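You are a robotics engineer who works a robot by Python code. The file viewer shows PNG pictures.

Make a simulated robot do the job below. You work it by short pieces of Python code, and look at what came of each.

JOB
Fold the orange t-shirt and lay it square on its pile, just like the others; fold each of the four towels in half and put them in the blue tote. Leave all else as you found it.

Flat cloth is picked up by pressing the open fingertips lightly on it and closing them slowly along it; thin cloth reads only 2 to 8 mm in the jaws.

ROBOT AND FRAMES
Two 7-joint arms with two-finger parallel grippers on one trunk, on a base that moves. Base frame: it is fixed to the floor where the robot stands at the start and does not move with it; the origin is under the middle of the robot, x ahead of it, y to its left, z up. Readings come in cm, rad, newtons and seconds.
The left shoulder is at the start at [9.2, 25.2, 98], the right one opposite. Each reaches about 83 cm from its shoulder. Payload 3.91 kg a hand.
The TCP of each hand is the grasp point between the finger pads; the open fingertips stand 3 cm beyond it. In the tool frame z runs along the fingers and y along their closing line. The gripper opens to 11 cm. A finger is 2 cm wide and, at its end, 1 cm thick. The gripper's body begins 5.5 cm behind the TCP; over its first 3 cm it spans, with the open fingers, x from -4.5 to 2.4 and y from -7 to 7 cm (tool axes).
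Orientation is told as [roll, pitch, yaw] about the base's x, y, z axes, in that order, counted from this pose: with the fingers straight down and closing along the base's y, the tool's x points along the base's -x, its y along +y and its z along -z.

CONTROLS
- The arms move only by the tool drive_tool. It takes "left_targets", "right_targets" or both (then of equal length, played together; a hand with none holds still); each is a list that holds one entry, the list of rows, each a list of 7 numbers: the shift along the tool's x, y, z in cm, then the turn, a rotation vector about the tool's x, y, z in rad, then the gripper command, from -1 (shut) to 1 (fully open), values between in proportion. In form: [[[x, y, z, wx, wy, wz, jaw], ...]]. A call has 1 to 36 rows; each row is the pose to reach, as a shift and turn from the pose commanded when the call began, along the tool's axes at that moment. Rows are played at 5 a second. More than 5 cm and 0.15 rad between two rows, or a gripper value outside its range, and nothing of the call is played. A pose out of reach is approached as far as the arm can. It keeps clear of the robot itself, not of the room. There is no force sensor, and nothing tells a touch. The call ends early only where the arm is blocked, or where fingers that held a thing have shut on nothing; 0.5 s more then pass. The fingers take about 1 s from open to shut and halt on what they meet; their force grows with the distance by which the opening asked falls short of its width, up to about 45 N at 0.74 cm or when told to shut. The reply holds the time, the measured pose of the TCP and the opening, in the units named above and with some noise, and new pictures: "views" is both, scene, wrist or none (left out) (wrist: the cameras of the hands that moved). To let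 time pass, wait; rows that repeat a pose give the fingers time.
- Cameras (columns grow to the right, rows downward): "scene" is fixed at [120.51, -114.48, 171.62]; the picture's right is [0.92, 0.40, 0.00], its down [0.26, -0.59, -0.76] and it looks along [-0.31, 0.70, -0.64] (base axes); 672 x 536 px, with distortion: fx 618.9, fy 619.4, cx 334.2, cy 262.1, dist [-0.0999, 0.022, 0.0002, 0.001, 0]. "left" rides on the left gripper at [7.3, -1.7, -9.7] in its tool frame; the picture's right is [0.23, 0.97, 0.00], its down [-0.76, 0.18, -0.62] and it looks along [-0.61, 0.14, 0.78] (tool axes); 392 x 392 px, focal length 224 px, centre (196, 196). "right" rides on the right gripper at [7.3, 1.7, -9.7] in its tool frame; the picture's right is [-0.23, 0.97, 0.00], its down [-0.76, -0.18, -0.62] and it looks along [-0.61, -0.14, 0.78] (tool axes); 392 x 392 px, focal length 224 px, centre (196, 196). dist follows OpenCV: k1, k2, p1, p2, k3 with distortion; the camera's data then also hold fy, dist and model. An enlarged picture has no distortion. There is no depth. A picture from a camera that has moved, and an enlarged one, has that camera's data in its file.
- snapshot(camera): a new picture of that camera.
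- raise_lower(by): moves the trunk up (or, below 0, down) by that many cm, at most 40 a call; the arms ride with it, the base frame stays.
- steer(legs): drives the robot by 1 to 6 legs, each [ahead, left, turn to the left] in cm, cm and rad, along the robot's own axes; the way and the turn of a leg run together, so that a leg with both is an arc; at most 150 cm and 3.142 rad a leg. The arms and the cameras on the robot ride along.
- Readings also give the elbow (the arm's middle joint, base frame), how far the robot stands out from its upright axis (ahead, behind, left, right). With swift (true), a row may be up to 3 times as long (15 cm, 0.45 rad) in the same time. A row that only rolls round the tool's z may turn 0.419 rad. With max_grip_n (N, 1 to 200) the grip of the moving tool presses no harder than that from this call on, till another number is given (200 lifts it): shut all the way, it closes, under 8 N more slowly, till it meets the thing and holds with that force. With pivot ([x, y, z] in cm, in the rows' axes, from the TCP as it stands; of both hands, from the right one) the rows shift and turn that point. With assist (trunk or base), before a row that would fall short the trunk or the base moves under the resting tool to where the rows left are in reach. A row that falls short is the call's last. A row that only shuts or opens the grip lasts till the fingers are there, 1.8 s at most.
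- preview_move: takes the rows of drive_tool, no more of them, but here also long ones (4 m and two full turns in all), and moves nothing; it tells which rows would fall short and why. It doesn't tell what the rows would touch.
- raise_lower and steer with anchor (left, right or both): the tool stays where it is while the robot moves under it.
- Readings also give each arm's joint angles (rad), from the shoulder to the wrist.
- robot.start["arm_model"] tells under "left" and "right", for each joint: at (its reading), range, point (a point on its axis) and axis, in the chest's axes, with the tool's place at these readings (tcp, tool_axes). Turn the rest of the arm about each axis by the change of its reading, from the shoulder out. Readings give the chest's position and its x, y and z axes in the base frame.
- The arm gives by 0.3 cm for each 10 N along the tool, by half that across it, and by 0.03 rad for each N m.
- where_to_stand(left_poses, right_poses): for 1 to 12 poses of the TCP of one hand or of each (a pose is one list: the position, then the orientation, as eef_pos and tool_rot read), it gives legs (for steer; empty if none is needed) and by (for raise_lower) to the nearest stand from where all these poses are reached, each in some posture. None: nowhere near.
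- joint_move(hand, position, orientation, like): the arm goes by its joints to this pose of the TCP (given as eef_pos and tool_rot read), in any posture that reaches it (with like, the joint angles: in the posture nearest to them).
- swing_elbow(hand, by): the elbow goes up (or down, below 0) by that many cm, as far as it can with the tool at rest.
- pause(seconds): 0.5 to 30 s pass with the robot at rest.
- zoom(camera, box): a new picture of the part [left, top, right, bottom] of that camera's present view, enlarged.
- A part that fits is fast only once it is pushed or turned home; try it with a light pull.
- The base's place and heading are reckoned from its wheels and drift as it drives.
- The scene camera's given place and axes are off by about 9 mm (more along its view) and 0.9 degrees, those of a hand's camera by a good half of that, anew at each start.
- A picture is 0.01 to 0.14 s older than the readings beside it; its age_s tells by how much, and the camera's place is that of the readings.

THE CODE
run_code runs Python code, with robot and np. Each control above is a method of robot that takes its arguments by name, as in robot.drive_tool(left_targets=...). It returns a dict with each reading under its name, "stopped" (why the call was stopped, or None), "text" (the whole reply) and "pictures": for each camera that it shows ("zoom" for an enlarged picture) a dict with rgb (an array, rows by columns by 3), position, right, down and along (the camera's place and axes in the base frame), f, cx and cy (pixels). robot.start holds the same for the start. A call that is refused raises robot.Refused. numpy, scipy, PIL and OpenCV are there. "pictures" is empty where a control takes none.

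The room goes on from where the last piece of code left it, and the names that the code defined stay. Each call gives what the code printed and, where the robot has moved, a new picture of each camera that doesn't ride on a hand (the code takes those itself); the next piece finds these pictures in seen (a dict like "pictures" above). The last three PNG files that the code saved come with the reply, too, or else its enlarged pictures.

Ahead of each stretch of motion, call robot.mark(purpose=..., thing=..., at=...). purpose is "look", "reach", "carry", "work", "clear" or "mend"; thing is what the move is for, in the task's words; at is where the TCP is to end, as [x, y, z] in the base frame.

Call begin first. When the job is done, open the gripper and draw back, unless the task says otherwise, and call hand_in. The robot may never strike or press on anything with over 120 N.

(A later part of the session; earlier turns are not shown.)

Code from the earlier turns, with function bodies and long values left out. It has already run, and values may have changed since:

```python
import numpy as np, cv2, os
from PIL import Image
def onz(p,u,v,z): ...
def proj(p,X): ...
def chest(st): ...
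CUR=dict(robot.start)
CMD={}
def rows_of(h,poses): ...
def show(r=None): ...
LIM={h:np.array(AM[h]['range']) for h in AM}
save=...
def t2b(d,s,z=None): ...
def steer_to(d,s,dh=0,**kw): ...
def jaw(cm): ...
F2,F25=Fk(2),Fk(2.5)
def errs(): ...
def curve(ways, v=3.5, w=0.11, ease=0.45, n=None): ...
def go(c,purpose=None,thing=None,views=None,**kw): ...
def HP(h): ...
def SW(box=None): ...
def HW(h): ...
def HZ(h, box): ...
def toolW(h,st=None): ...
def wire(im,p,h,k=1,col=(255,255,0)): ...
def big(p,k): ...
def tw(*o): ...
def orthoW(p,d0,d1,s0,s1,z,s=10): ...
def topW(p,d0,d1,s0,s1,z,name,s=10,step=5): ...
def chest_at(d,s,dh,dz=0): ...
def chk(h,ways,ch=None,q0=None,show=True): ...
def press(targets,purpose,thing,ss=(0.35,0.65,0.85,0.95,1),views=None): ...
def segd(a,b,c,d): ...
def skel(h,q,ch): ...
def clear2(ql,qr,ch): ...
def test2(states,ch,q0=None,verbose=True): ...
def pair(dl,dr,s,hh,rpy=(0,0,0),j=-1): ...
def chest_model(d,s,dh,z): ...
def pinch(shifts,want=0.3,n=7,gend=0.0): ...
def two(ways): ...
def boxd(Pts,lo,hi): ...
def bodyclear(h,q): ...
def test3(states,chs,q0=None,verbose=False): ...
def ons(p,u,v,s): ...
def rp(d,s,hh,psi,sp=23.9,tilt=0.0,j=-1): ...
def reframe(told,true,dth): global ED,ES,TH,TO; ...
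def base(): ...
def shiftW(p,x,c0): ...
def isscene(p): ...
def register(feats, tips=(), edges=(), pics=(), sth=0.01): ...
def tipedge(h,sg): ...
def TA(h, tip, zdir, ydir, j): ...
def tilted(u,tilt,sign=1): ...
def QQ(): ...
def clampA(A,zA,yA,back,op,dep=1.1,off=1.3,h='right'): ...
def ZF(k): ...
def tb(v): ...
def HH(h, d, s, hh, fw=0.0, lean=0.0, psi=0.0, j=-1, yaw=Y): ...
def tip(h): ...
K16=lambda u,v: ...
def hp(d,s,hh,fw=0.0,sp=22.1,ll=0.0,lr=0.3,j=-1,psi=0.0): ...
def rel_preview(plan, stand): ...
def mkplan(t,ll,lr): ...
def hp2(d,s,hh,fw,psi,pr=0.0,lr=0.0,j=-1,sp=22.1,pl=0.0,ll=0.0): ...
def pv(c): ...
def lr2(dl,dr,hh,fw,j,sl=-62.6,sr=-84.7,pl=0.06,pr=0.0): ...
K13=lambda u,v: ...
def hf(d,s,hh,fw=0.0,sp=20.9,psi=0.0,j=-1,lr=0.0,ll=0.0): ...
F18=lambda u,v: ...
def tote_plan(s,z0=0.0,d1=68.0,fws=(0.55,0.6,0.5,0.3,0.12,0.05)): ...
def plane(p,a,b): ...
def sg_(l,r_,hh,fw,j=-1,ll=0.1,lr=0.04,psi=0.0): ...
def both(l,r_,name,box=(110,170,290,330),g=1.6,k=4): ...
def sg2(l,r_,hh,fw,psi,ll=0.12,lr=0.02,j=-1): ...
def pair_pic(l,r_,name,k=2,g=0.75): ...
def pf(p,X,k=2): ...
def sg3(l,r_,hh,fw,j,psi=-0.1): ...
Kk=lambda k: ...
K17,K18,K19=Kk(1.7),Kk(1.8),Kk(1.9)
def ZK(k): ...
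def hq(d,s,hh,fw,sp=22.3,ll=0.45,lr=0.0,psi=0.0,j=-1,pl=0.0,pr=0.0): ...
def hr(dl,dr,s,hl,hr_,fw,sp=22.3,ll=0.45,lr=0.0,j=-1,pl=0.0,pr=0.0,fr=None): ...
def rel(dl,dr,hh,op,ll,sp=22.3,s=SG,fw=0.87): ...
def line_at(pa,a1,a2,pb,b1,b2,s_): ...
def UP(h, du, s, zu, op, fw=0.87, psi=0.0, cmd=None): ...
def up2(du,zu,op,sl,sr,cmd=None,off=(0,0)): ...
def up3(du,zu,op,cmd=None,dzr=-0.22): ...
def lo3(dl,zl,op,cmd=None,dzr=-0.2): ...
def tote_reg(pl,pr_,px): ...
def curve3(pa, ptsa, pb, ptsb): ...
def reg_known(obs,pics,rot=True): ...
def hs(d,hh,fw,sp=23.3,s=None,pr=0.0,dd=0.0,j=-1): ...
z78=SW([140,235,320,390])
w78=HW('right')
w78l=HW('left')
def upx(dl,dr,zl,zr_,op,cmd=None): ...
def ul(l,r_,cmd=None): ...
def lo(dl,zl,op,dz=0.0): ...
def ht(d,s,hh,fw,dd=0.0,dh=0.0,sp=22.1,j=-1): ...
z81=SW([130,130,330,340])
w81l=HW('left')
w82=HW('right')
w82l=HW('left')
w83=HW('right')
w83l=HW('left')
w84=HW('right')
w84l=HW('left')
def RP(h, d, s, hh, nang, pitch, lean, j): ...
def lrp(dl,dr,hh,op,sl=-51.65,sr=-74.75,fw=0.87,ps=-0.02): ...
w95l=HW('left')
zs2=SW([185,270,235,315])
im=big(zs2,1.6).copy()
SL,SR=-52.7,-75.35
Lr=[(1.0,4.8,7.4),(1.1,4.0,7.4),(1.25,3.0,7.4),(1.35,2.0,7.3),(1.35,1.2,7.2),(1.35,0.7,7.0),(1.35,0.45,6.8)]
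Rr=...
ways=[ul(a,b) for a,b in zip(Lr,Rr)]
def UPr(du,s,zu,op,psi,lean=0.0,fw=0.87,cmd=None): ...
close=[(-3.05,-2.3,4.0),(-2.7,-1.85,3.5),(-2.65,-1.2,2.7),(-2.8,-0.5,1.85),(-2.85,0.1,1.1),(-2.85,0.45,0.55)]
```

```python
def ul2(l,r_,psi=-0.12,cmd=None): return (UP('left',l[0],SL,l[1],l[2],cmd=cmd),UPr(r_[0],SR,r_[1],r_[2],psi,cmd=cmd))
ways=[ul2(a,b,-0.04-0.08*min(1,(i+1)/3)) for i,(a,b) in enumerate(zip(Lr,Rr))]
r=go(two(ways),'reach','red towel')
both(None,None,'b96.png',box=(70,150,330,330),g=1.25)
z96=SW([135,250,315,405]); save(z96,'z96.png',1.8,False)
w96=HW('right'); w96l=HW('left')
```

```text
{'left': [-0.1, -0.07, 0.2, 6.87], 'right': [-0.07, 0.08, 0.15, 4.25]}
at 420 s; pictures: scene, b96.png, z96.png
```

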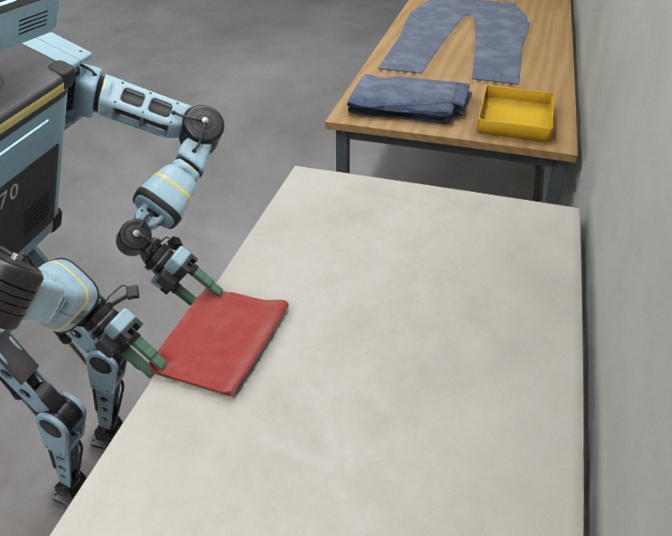

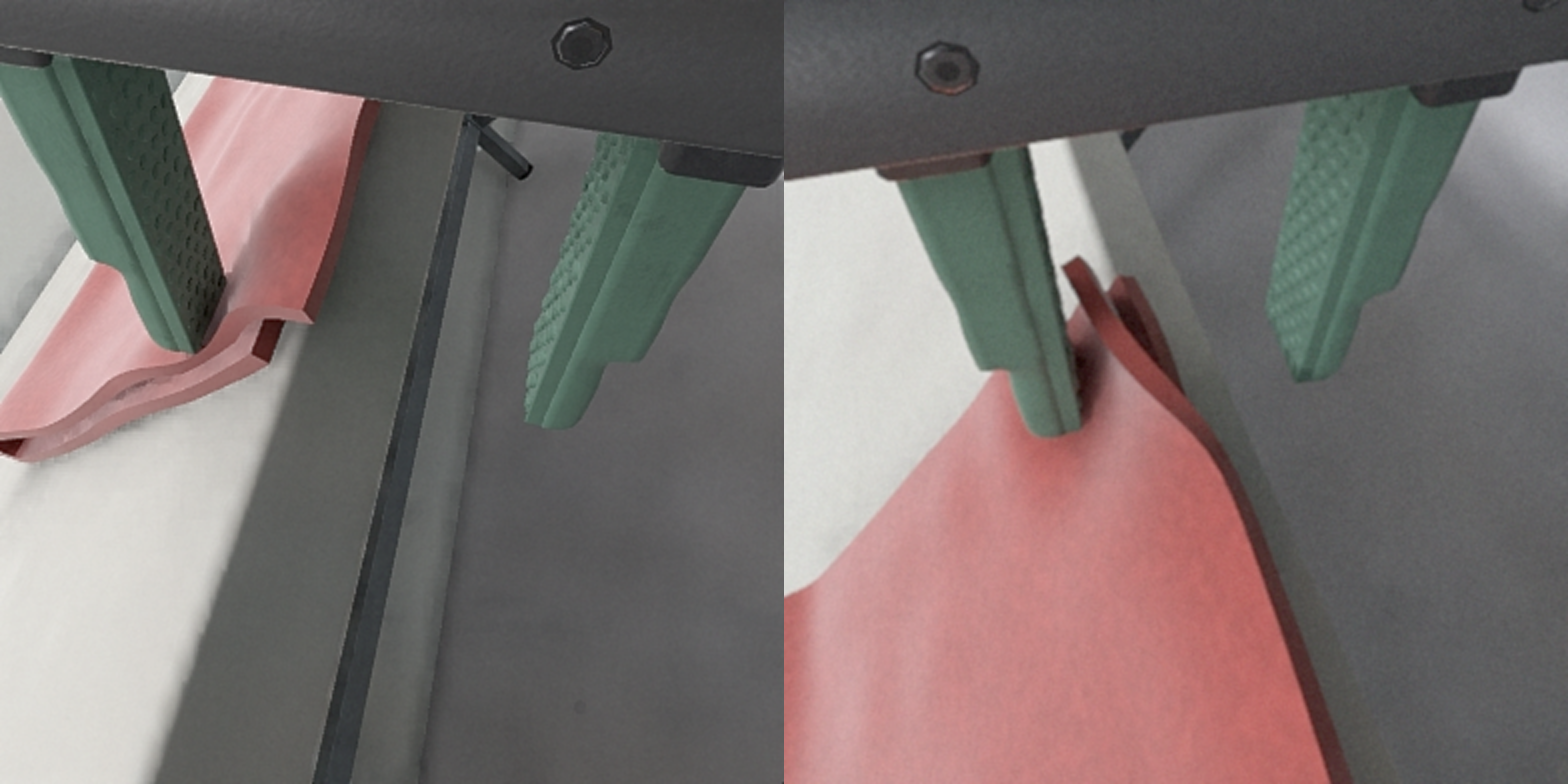

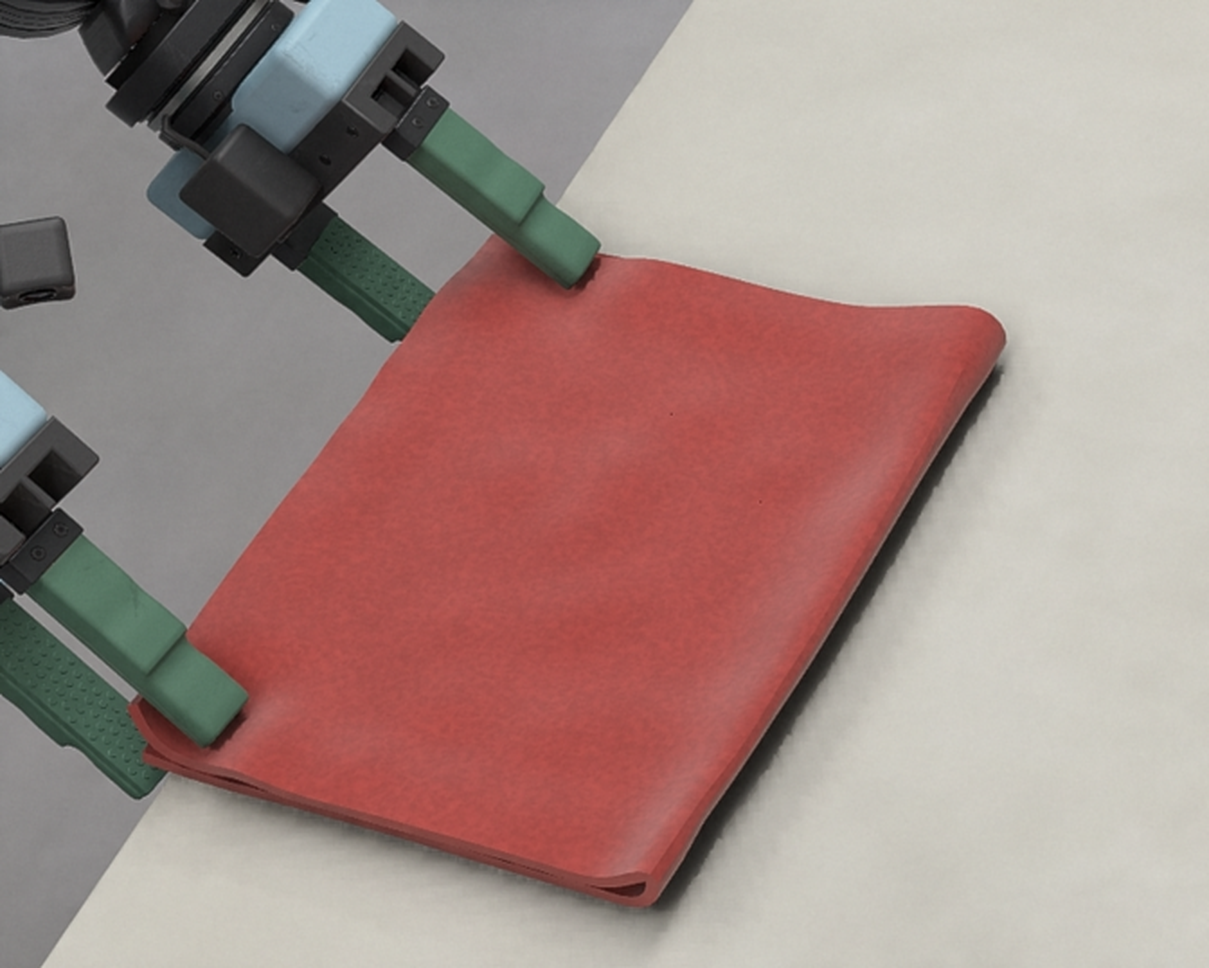

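```python
Lr=[(1.1,.45,6.9,.93),(0.65,.45,6.7,1.01),(0.1,.45,6.2,1.08),(-0.5,.45,5.0,1.12),(-1.0,.47,3.8,1.12),(-1.4,.52,2.7,1.12),(-1.85,.65,1.8,1.11),(-2.25,.78,1.1,1.1),(-2.5,.87,.55,1.08),(-2.5,.87,.55,1.08)]
Rr=[(-0.5,.3,4.15),(-0.6,.3,4.0),(-0.7,.3,3.8),(-0.85,.3,3.5),(-1.0,.32,3.1),(-1.3,.38,2.5),(-1.7,.5,1.8),(-2.05,.62,1.1),(-2.3,.72,.55),(-2.3,.72,.55)]
ways=[(UP('left',a[0],SL,a[1],a[2],fw=a[3],cmd=0.0 if a[2]<0.6 else None),UPr(b[0],SR,b[1],b[2],-0.12,cmd=0.0 if b[2]<0.6 else None)) for a,b in zip(Lr,Rr)]
print([(round(a[0]-a[2]*np.cos(a[3]),2),round(a[1]-a[2]*np.sin(a[3]),2)) for a in Lr])
print(test3([(CMD['left'],CMD['right'])]+ways,chest(CUR),QQ()))
r=go(two(ways),'reach','red towel')
both(None,None,'b97.png',box=(100,160,300,330),g=1.25)
z97=SW([125,330,195,390]); save(z97,'z97.png',1.3,False)
```

```text
[(np.float64(-3.03), np.float64(-5.08)), (np.float64(-2.91), np.float64(-5.22)), (np.float64(-2.82), np.float64(-5.02)), (np.float64(-2.68), np.float64(-4.05)), (np.float64(-2.66), np.float64(-2.95)), (np.float64(-2.58), np.float64(-1.91)), (np.float64(-2.65), np.float64(-0.96)), (np.float64(-2.75), np.float64(-0.2)), (np.float64(-2.76), np.float64(0.38)), (np.float64(-2.76), np.float64(0.38))]
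(np.float64(0.007603943680705525), np.float64(5.842312095653643), np.float64(11.316555168179338), np.float64(0.3029743002388976), {'left': array([ 1.42,  0.43, -1.99,  2.08, -0.21, -1.7 ,  0.36]), 'right': array([ 1.97,  0.32, -2.45,  2.19, -2.84,  1.51,  0.89])})
{'left': [-0.06, -0.02, 0.03, 0.48], 'right': [0.02, 0.09, 0.11, 0.51]}
at 422 s; pictures: scene, b97.png, z97.png
```

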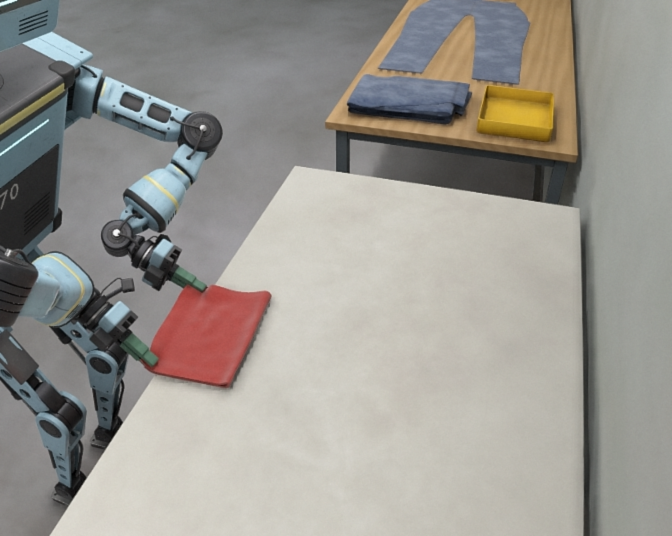

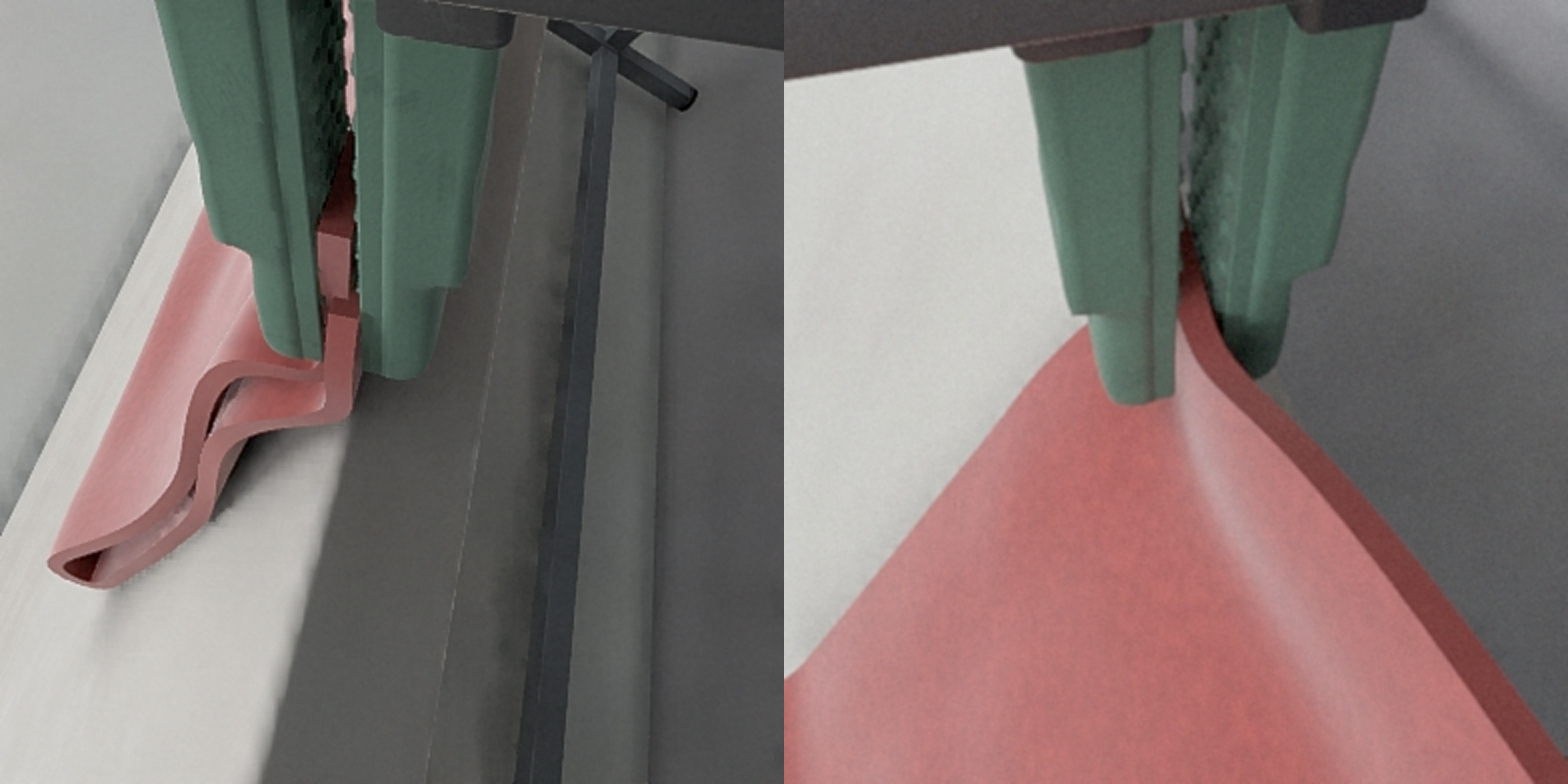

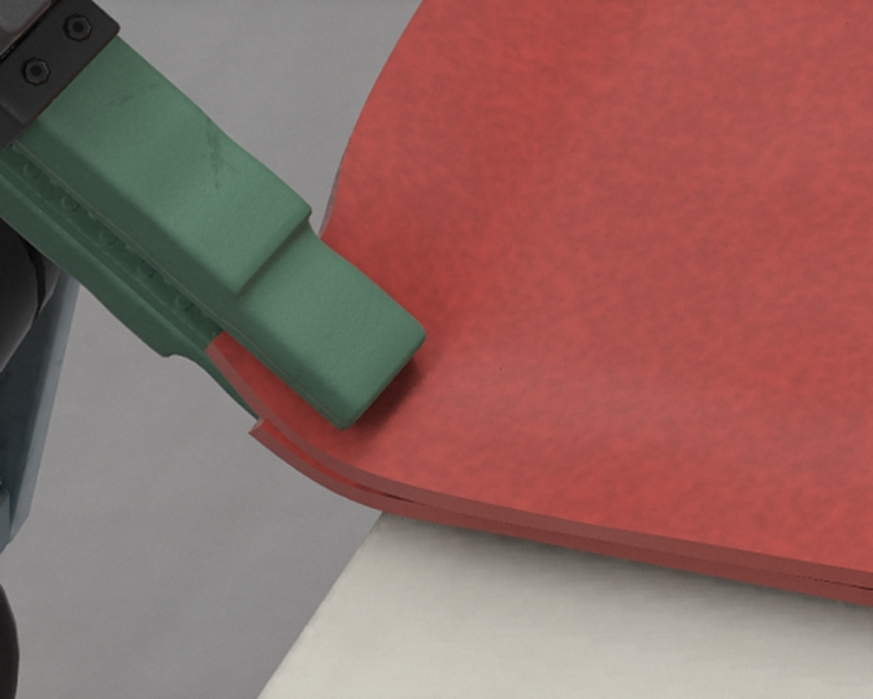

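```python
print(tip('left'),tip('right'))
def ht2(d,s,hh,fw,dd=0.0,dh=0.0,sp=22.7,j=-1,pr=0.0,fl=None): return (HH('left',d+dd/2,s+sp/2,hh-dh/2,fw if fl is None else fl,0,0,j),HH('right',d-dd/2,s-sp/2,hh+dh/2,fw,0,pr,j))
ways=[ht2(-2.2,-64.0,5,0.8,pr=-0.09,fl=0.9),ht2(2.5,-64,17,0.45,pr=-0.03,fl=0.48),ht2(7.5,-64,30.5,0.2)]
print(test3([(CMD['left'],CMD['right'])]+ways,chest(CUR),QQ())[:4])
c=curve(two(ways),v=3.0)
r=go(c,'carry','red towel')
z98=SW([110,130,310,350]); save(z98,'z98.png',1.8,False)
w98l=HW('left'); w98=HW('right'); pair_pic(w98l,w98,'w98.png',g=0.9)
```

```text
[ -2.63 -52.7   80.78] [ -2.48 -75.33  80.91]
(np.float64(0.0011816011406689088), np.float64(6.39683365936304), np.float64(10.765487721809563), np.float64(0.22810259637790198))
{'left': [0.03, -0.02, 0.05, 0.48], 'right': [-0.03, 0.11, -0.03, 0.48]}
at 426 s; pictures: scene, z98.png, w98.png
```

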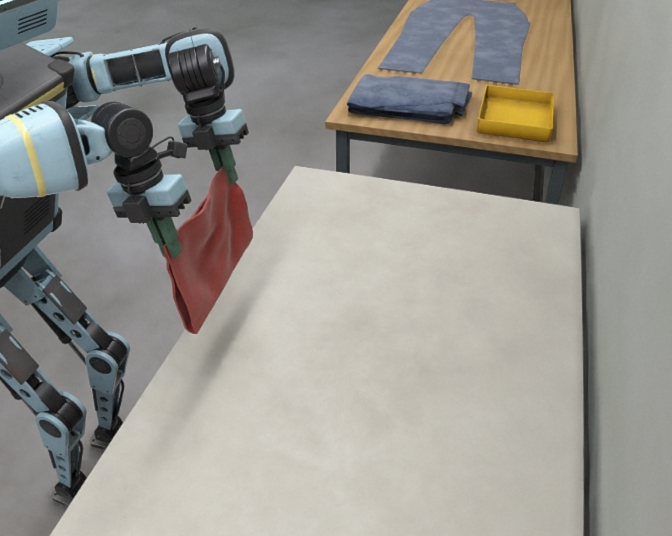

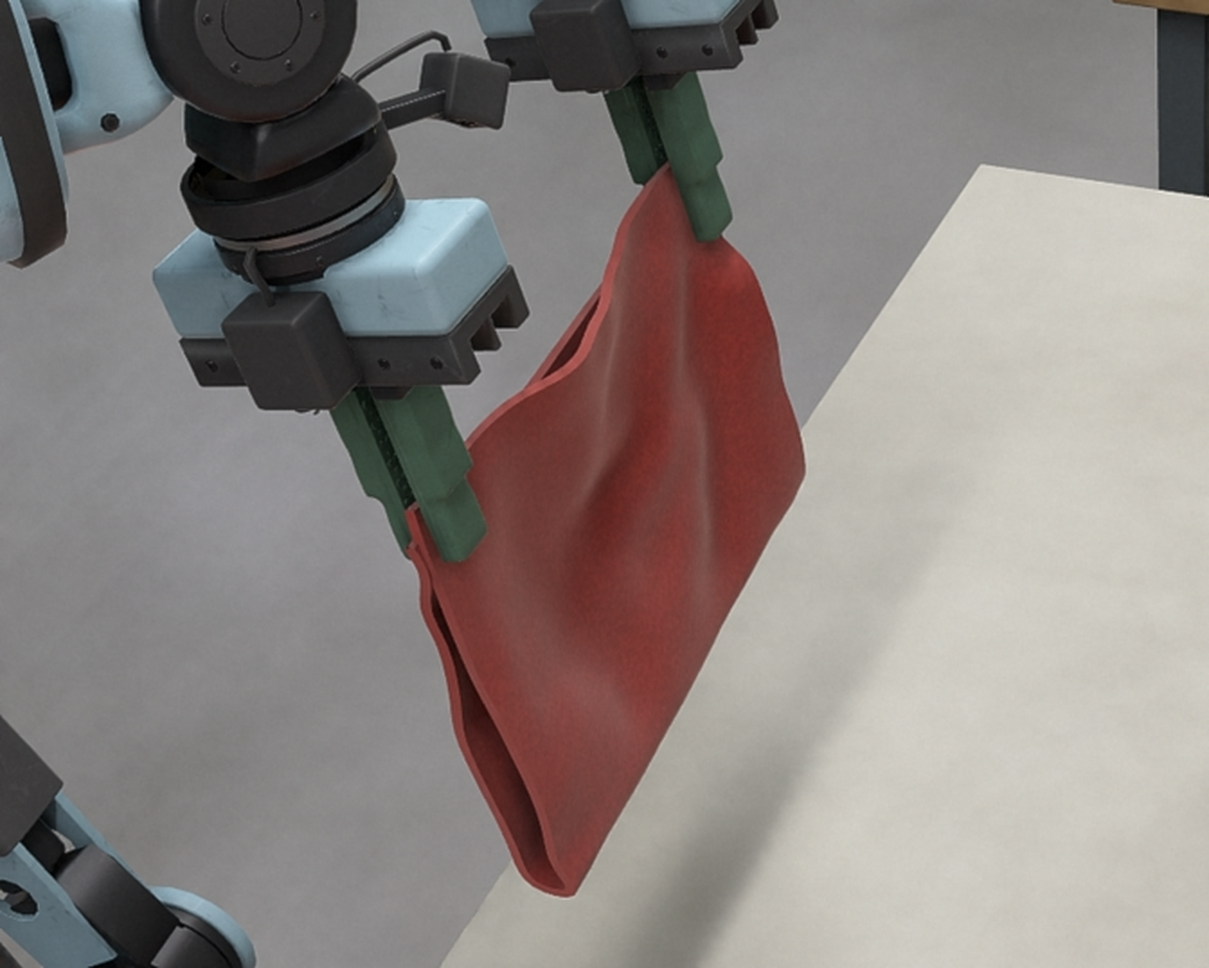

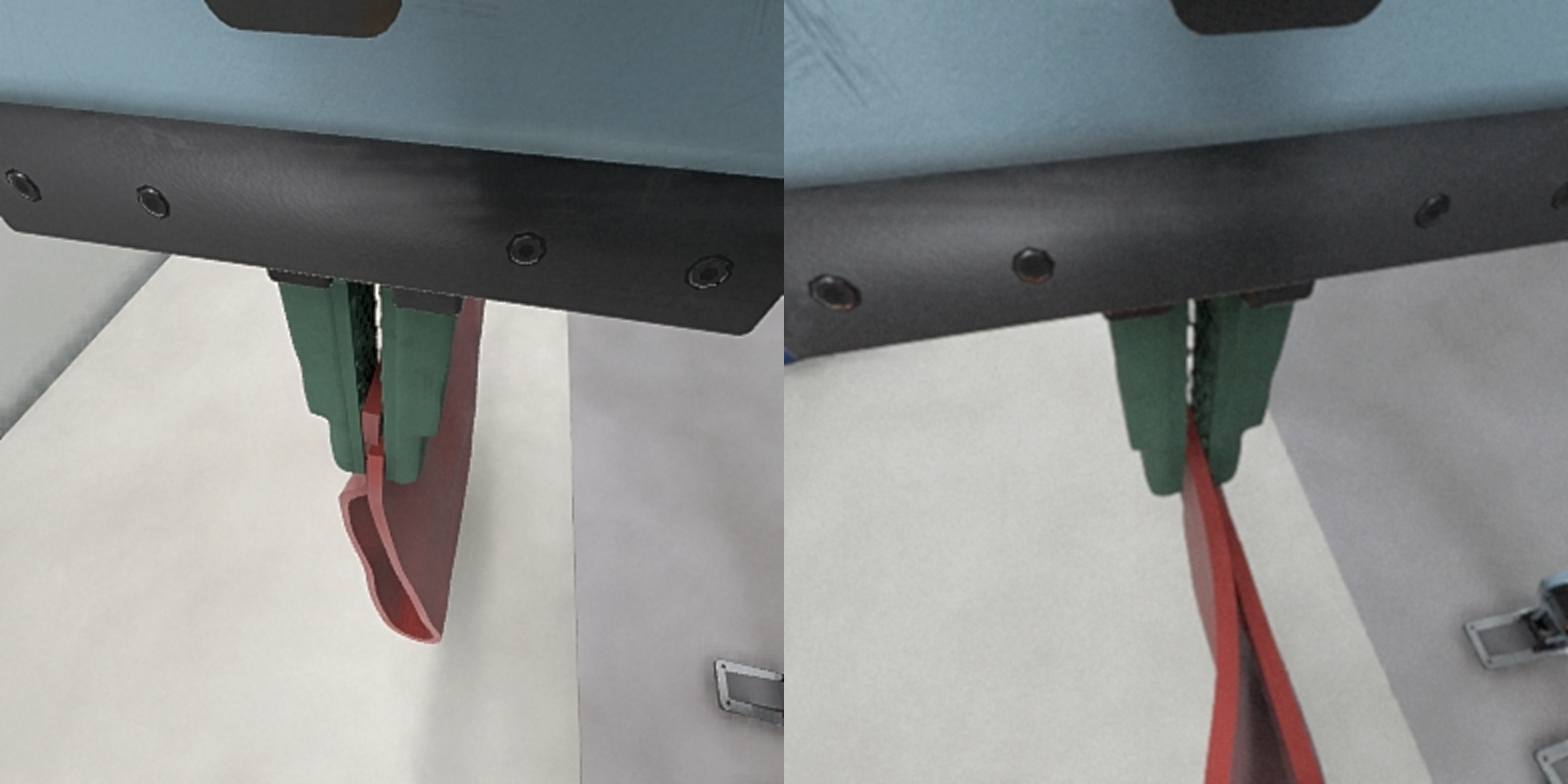

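```python
print('hang L',tw((z98,*K18(804,474)),(w98l,*F2(432,642))))
print('hang R',ons(z98,*K18(565,896),-76.9), 'purple L', tw((z81,*Kk(1.4)(539,398)),(w81l,*F2(437,636))))
robot.mark(purpose='carry',thing='red towel',at=list(map(float,t2b(42,-152,111))))
r=steer_to(-13.8,-148,0)
print(errs())
w99=HW('right'); w99l=HW('left'); pair_pic(w99l,w99,'w99.png',g=0.9)
```

```text
hang L (array([  8.28, -49.7 ,  95.35]), array([1.06, 1.06]))
hang R [ 10.1  -76.9   94.27] purple L (array([  7.46, -50.25,  94.78]), array([0.69, 0.69]))
base in table frame [ -13.74 -149.02] -0.01015788876925297
{'left': [0.0, 0.0, 0.0, 0.48], 'right': [0.0, 0.0, 0.0, 0.48]}
at 434 s; pictures: scene, w99.png
```

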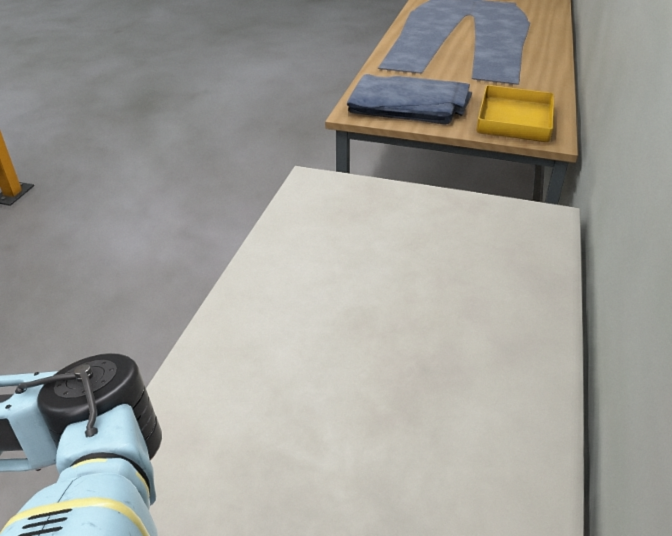

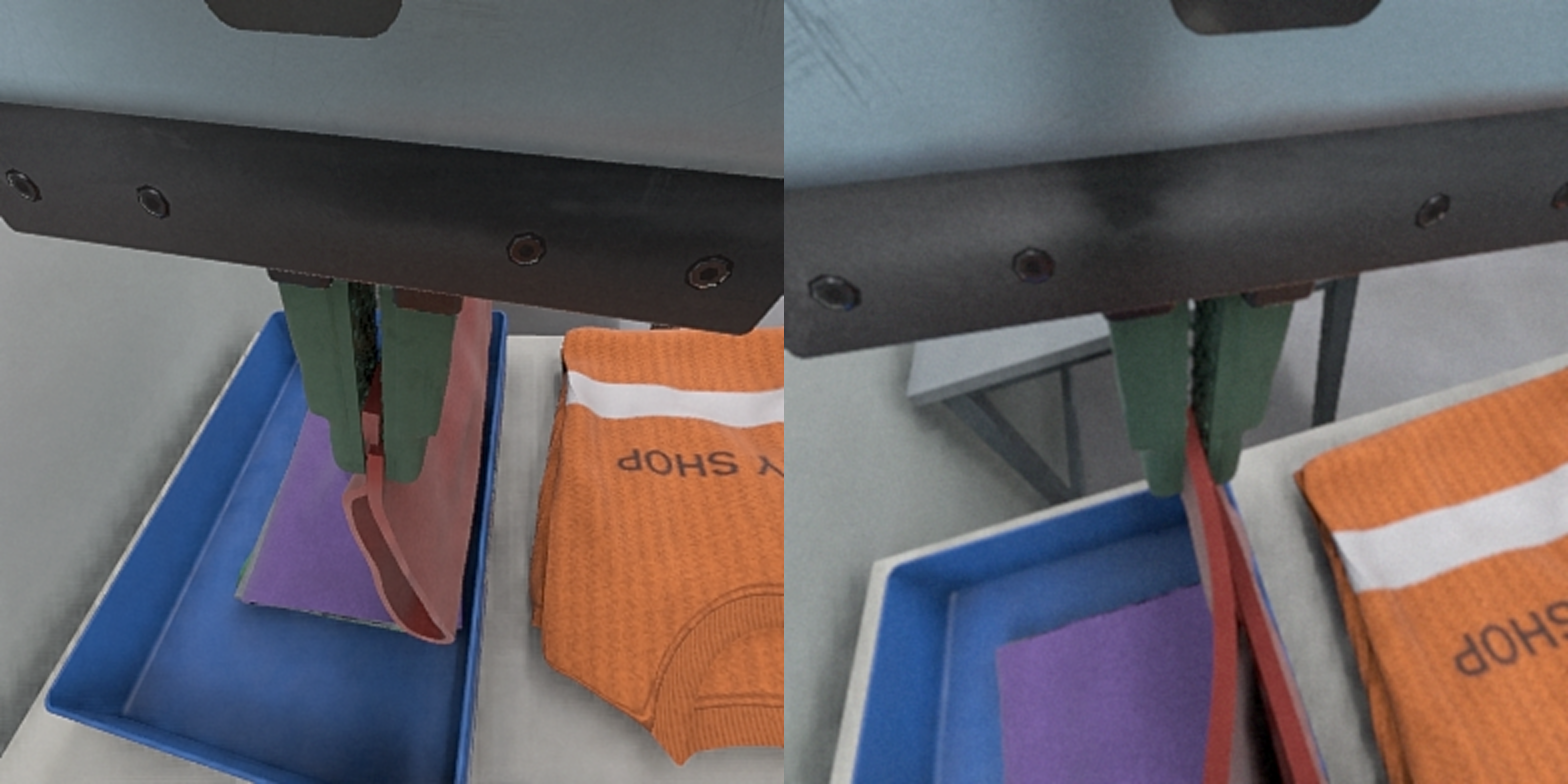

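```python
def crop(p,cx,cy,k=4,w=60):
    im=big(p,2)[::-1,::-1]; x0,y0=max(0,cx-w),max(0,min(784-2*w,cy-w))
    c=np.ascontiguousarray(im[y0:y0+2*w,x0:x0+2*w]); c=cv2.resize(np.clip(255*(c/255.)**0.7,0,255).astype(np.uint8),None,fx=k,fy=k,interpolation=cv2.INTER_CUBIC)
    return c,x0,y0
rows=[]
for pl,pr_,px in[(w82l,w82,{'fFL':(126,721),'rFL':(41,718),'fFR':(966-784,583),'rFR':(904-784,558)}),(w99l,w99,{'fFL':(124,713),'rFL':(47,708),'fFR':(951-784,592),'rFR':(889-784,568)})]:
    row=[]
    for p,ks_ in((pl,('fFL','rFL')),(pr_,('fFR','rFR'))):
        cx=(px[ks_[0]][0]+px[ks_[1]][0])//2; cy=(px[ks_[0]][1]+px[ks_[1]][1])//2
        c,x0,y0=crop(p,cx,cy,4,65)
        for k_ in ks_: cv2.circle(c,((px[k_][0]-x0)*4,(px[k_][1]-y0)*4),3,(255,255,0),-1)
        row.append(c)
    rows.append(np.hstack(row))
Image.fromarray(np.vstack(rows)).save('t1.png')
```

```text
at 434 s; pictures: t1.png
```

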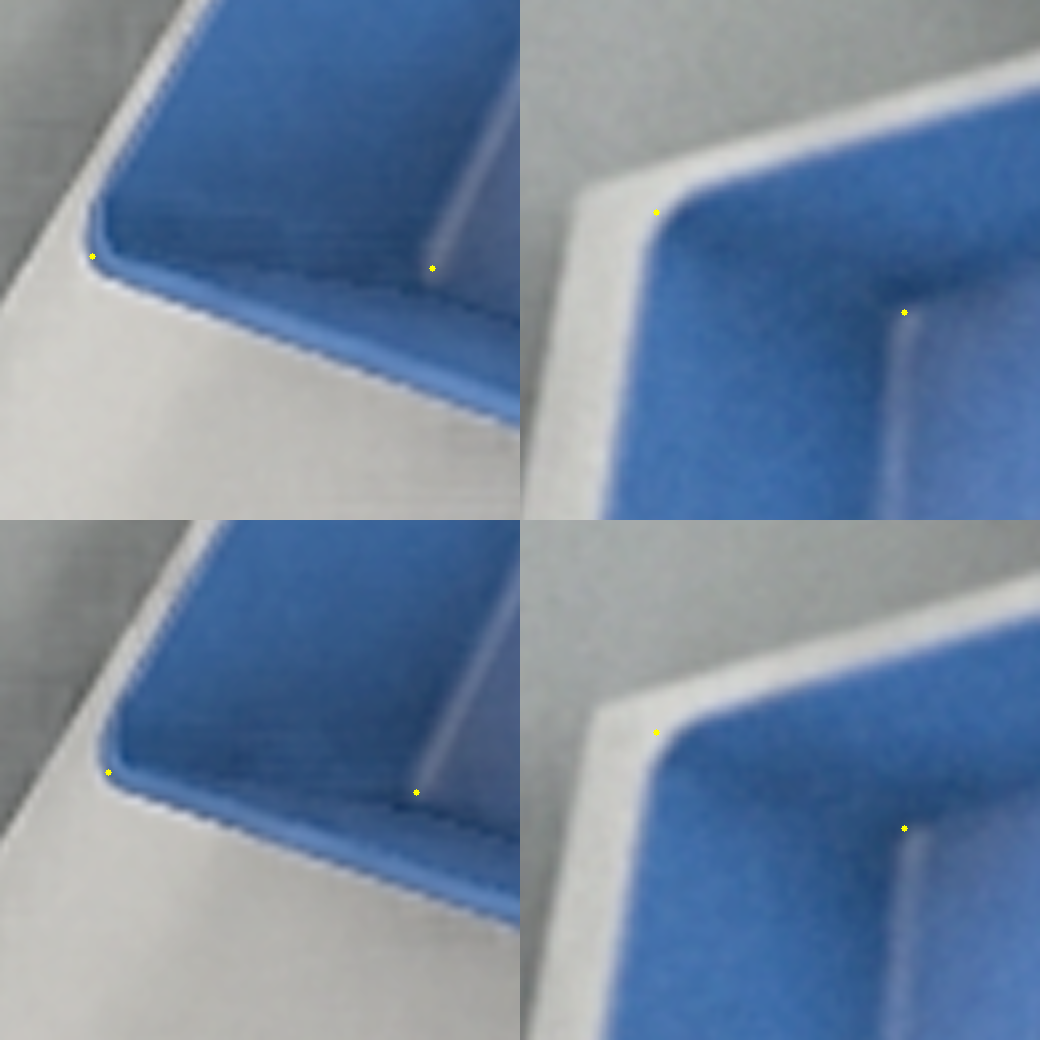

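```python
tote_reg(w99l,w99,{'fFL':(125,713),'rFL':(47,708),'fFR':(953-784,593),'rFR':(889-784,568)})
print(base(),tip('left'),tip('right'))
print('near rim',onz(w99l,*F2(506,320),89),onz(w99l,*F2(472,770),89))
for zz in(84,84.7):
    print(zz,'purple far L',onz(w99l,*F2(242,598),zz),'near L',onz(w99l,*F2(461,630),zz),'far R',onz(w99,*F2(997-784,645),zz+0.3),'R side',onz(w99,*F2(1200-784,585),zz+.3), 'far mid',onz(w99l,*F2(305,420),zz))
print('tri far L',tw((w99l,*F2(242,598)),(w84l,*F2(242,598))))
print('hang', [onz(w99l,*F2(445,642),z_).round(1).tolist() for z_ in (93,94,95)], 'purple hang px in w82l')
Image.open('w83.png').save('t1.png'); Image.open('w84.png').save('t2.png'); Image.open('w82.png').save('t3.png')
```

```text
shift [-0.51  0.17] rot -0.001 res [[0.26, -0.02], [-0.26, 0.47], [-0.14, -0.06], [0.14, -0.39]]
[ -14.24 -148.76   -0.01] [  40.73 -140.98  110.61] [  40.74 -163.59  110.87]
near rim [  38.65 -171.56   89.  ] [  38.16 -133.66   89.  ]
84 purple far L [  59.17 -140.76   84.  ] near L [  40.15 -141.67   84.  ] far R [  61.21 -166.92   84.3 ] R side [  43.5  -166.77   84.3 ] far mid [  60.24 -160.06   84.  ]
84.7 purple far L [  58.75 -140.63   84.7 ] near L [  40.08 -141.52   84.7 ] far R [  60.83 -166.73   85.  ] R side [  43.44 -166.59   85.  ] far mid [  59.8  -159.57   84.7 ]
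tri far L (array([ 401.45, -246.  , -489.35]), array([0.01, 0.01]))
hang [[40.1, -139.0, 93.0], [40.0, -138.8, 94.0], [39.8, -138.6, 95.0]] purple hang px in w82l
at 434 s; pictures: t1.png, t2.png, t3.png
```

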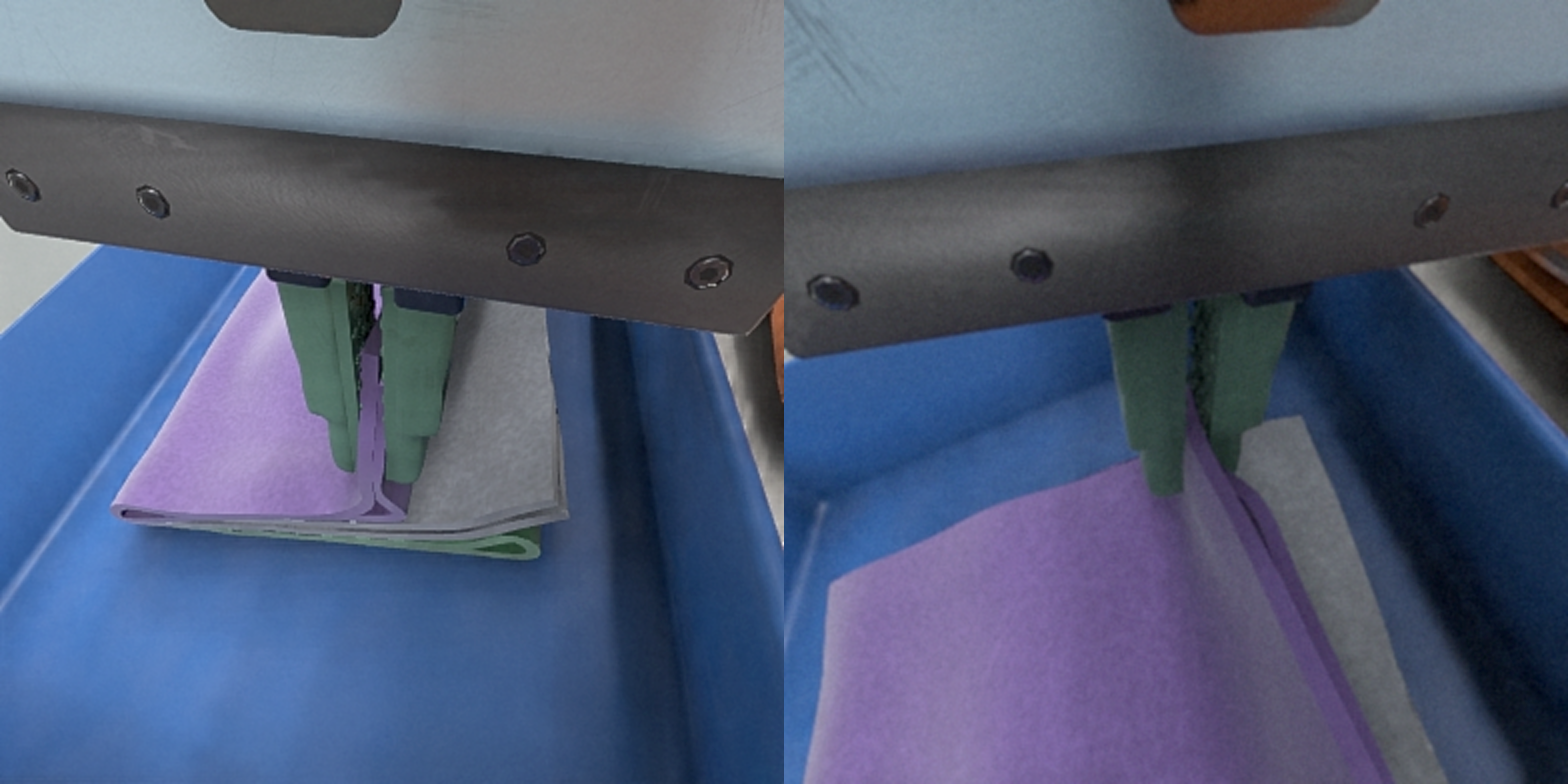

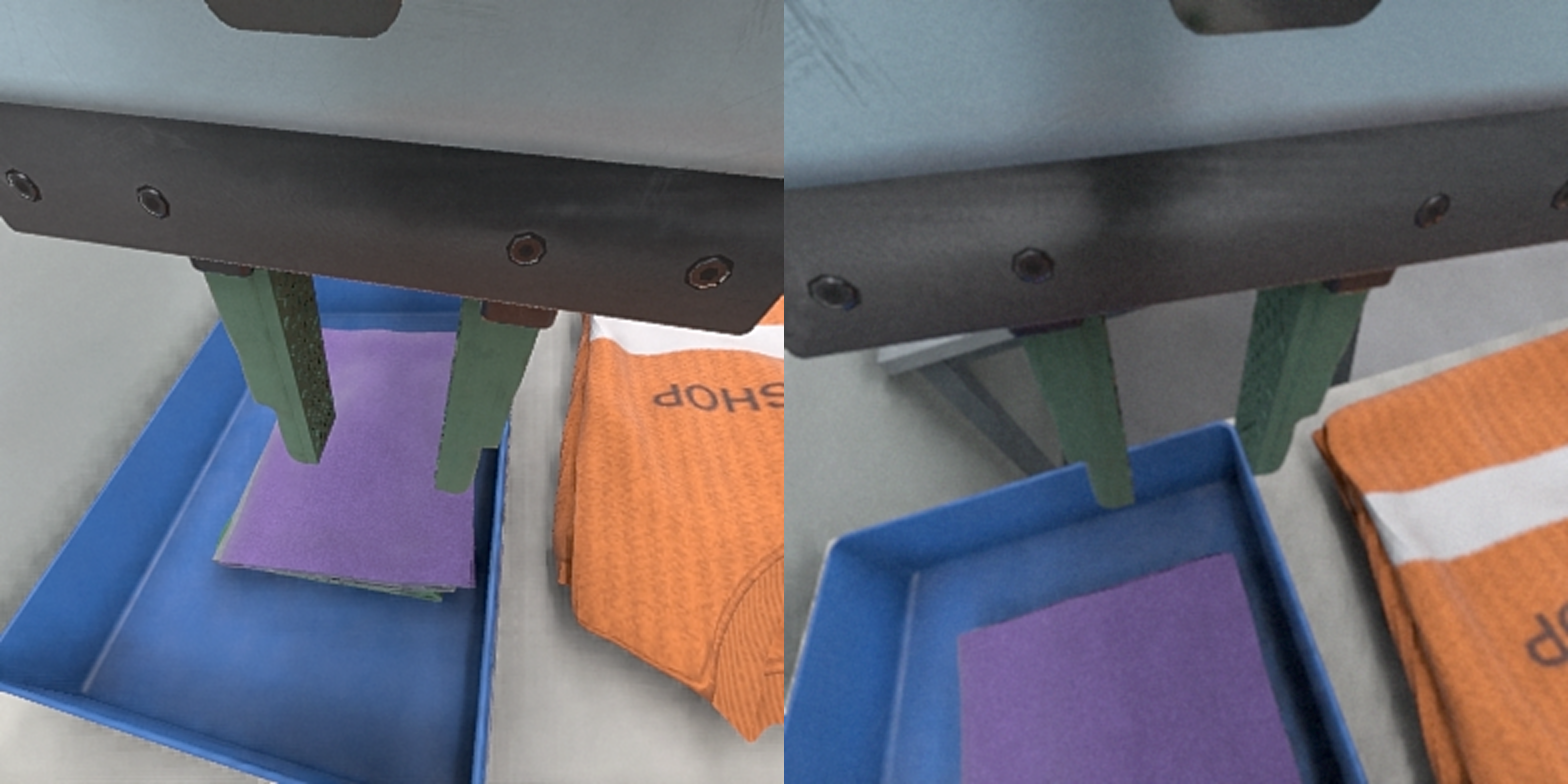

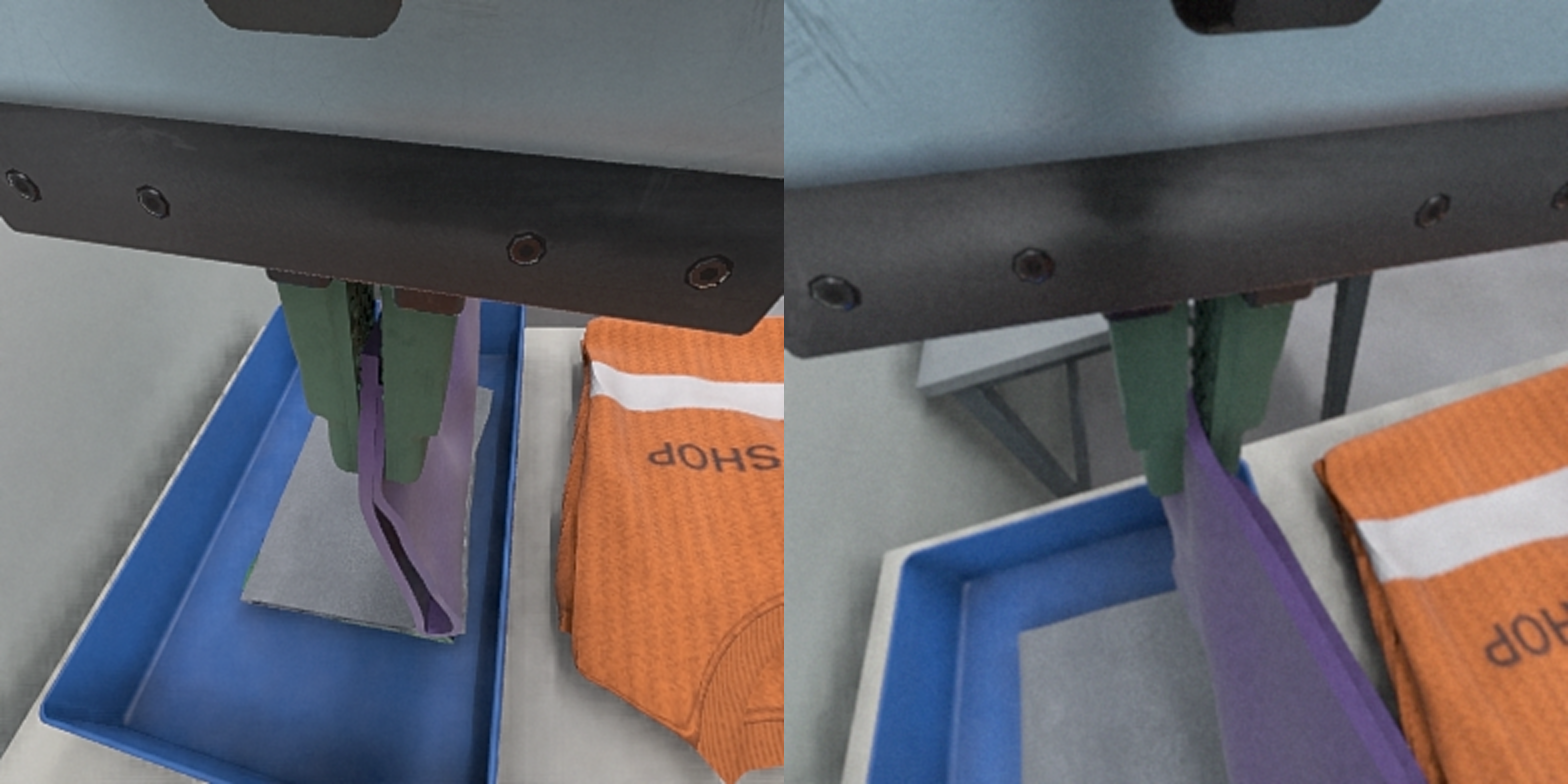

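```python
S0=-154.3
ways=[ht2(52,-153.5,28.8,0.36,0.3),ht2(60.2,S0,23.9,0.5,0.8),ht2(60.5,S0,20.1,0.5,0.8),ht2(56.9,S0,17.7,0.45,0.5),ht2(52.0,S0,13.6,0.4,0.2),ht2(48.3,S0,9.1,0.37,-0.2),ht2(46.8,S0,6.0,0.35,-0.4)]
print(test3([(CMD['left'],CMD['right'])]+ways,chest(CUR),QQ())[:4])
c=curve(two(ways),v=2.0,w=0.08,ease=0.3); print(len(c['left']))
r=go(c,'carry','red towel')
wa=HW('right'); wal=HW('left'); pair_pic(wal,wa,'wa.png',g=0.85)
```

```text
(np.float64(0.00019090351149114612), np.float64(7.110686867998295), np.float64(13.966430419331346), np.float64(0.23688011015298066))
23
{'left': [0.02, 0.0, 0.0, 0.48], 'right': [-0.07, 0.02, -0.02, 0.48]}
at 439 s; pictures: scene, wa.png
```

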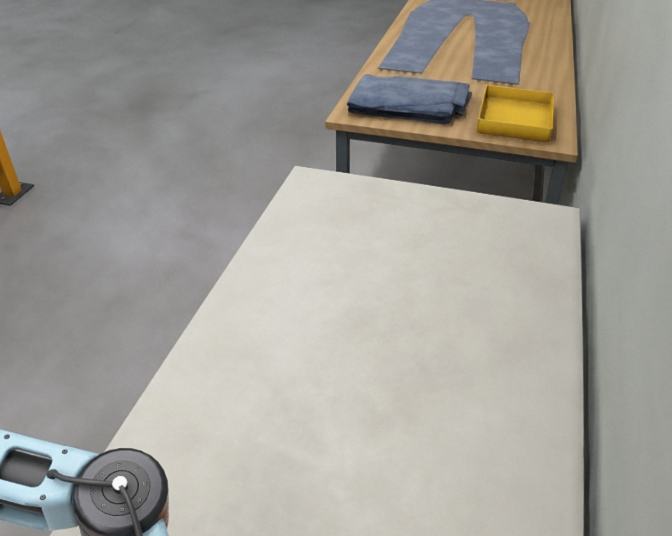

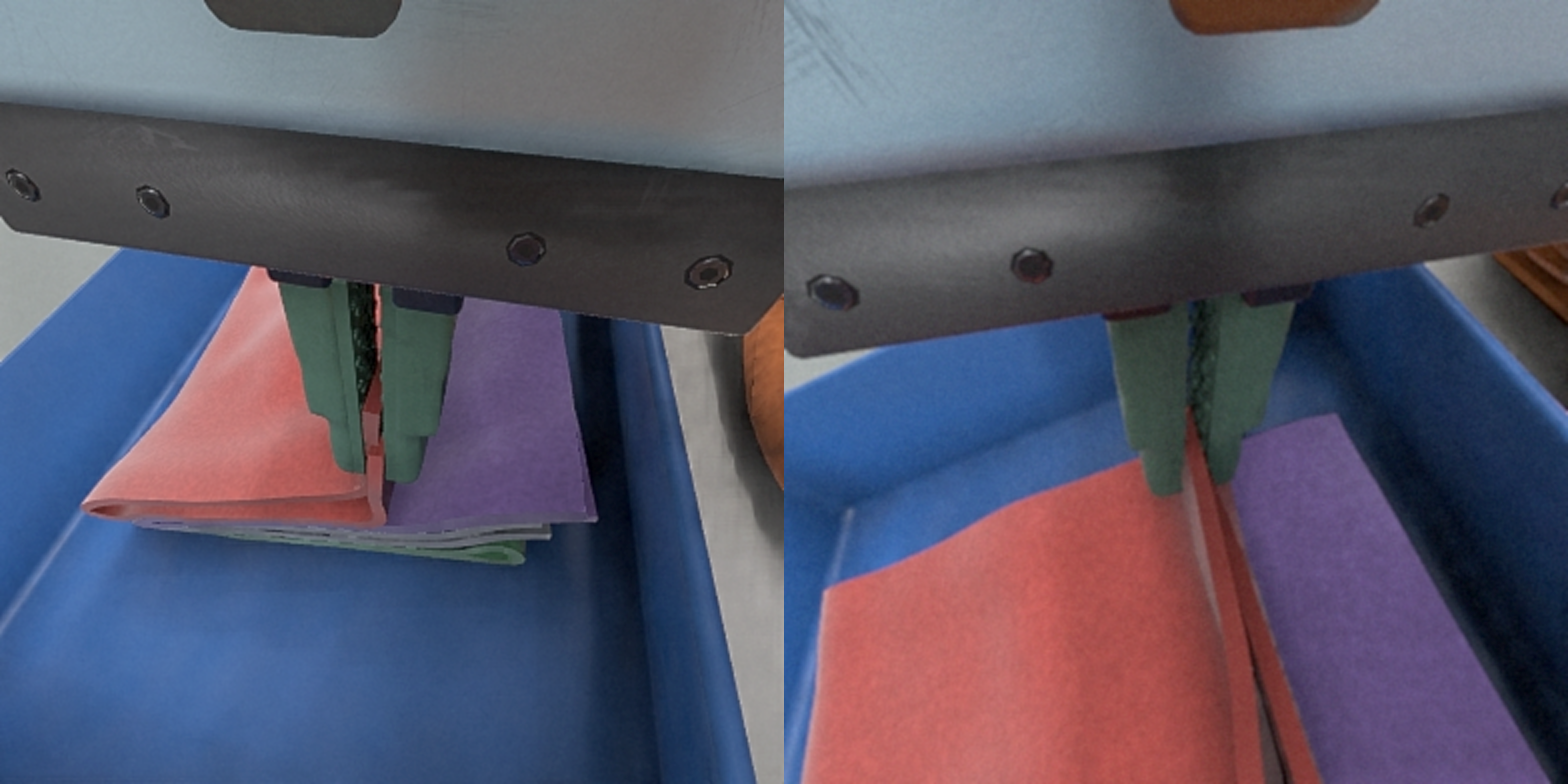

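```python
for zz in (84.6,85.2): print(zz,'red far L',onz(wal,*F2(82,507),zz),'far R',onz(wa,*F2(826-784,590),zz+0.5),'bottom bend',onz(wal,*F2(385,523),zz-0.5))
for zz in (83.4,84,84.5): print(zz,'purple near L',onz(wal,*F2(592,518),zz),'near R',onz(wa,*F2(1338-784,414),zz+0.3),'far L',onz(wal,*F2(135,522),zz))
print('tri purple near L',tw((wal,*F2(592,518)),(w99l,*F2(461,628))),'near R',tw((wa,*F2(1338-784,414)),(w84,*F2(1234-784,553))) if False else '')
print(tip('left'),tip('right'))
# purple at the same stage, for comparison
print('purple stage: far L',onz(w83l,*F2(112,510),84),'far R',onz(w83,*F2(830-784,585),84.5))
a=HZ('left',[30,200,310,300]); save(a,'t1.png',3)
```

```text
84.6 red far L [  61.11 -140.76   84.6 ] far R [  62.65 -166.83   85.1 ] bottom bend [  46.69 -141.26   84.1 ]
85.2 red far L [  60.11 -140.52   85.2 ] far R [  61.84 -166.47   85.7 ] bottom bend [  46.39 -141.01   84.7 ]
83.4 purple near L [  40.43 -142.19   83.4 ] near R [  41.61 -166.68   83.7 ] far L [  58.98 -140.77   83.4 ]
84 purple near L [  40.43 -141.9    84.  ] near R [  41.73 -166.36   84.3 ] far L [  58.16 -140.54   84.  ]
84.5 purple near L [  40.43 -141.67   84.5 ] near R [  41.83 -166.09   84.8 ] far L [  57.47 -140.36   84.5 ]
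tri purple near L (array([  40.3 , -141.87,   83.95]), array([0.14, 0.14])) near R 
[  46.6  -142.95   86.15] [  47.   -165.65   86.4 ]
purple stage: far L [  59.   -140.84   84.  ] far R [  61.03 -166.36   84.5 ]
at 439 s; pictures: t1.png
```

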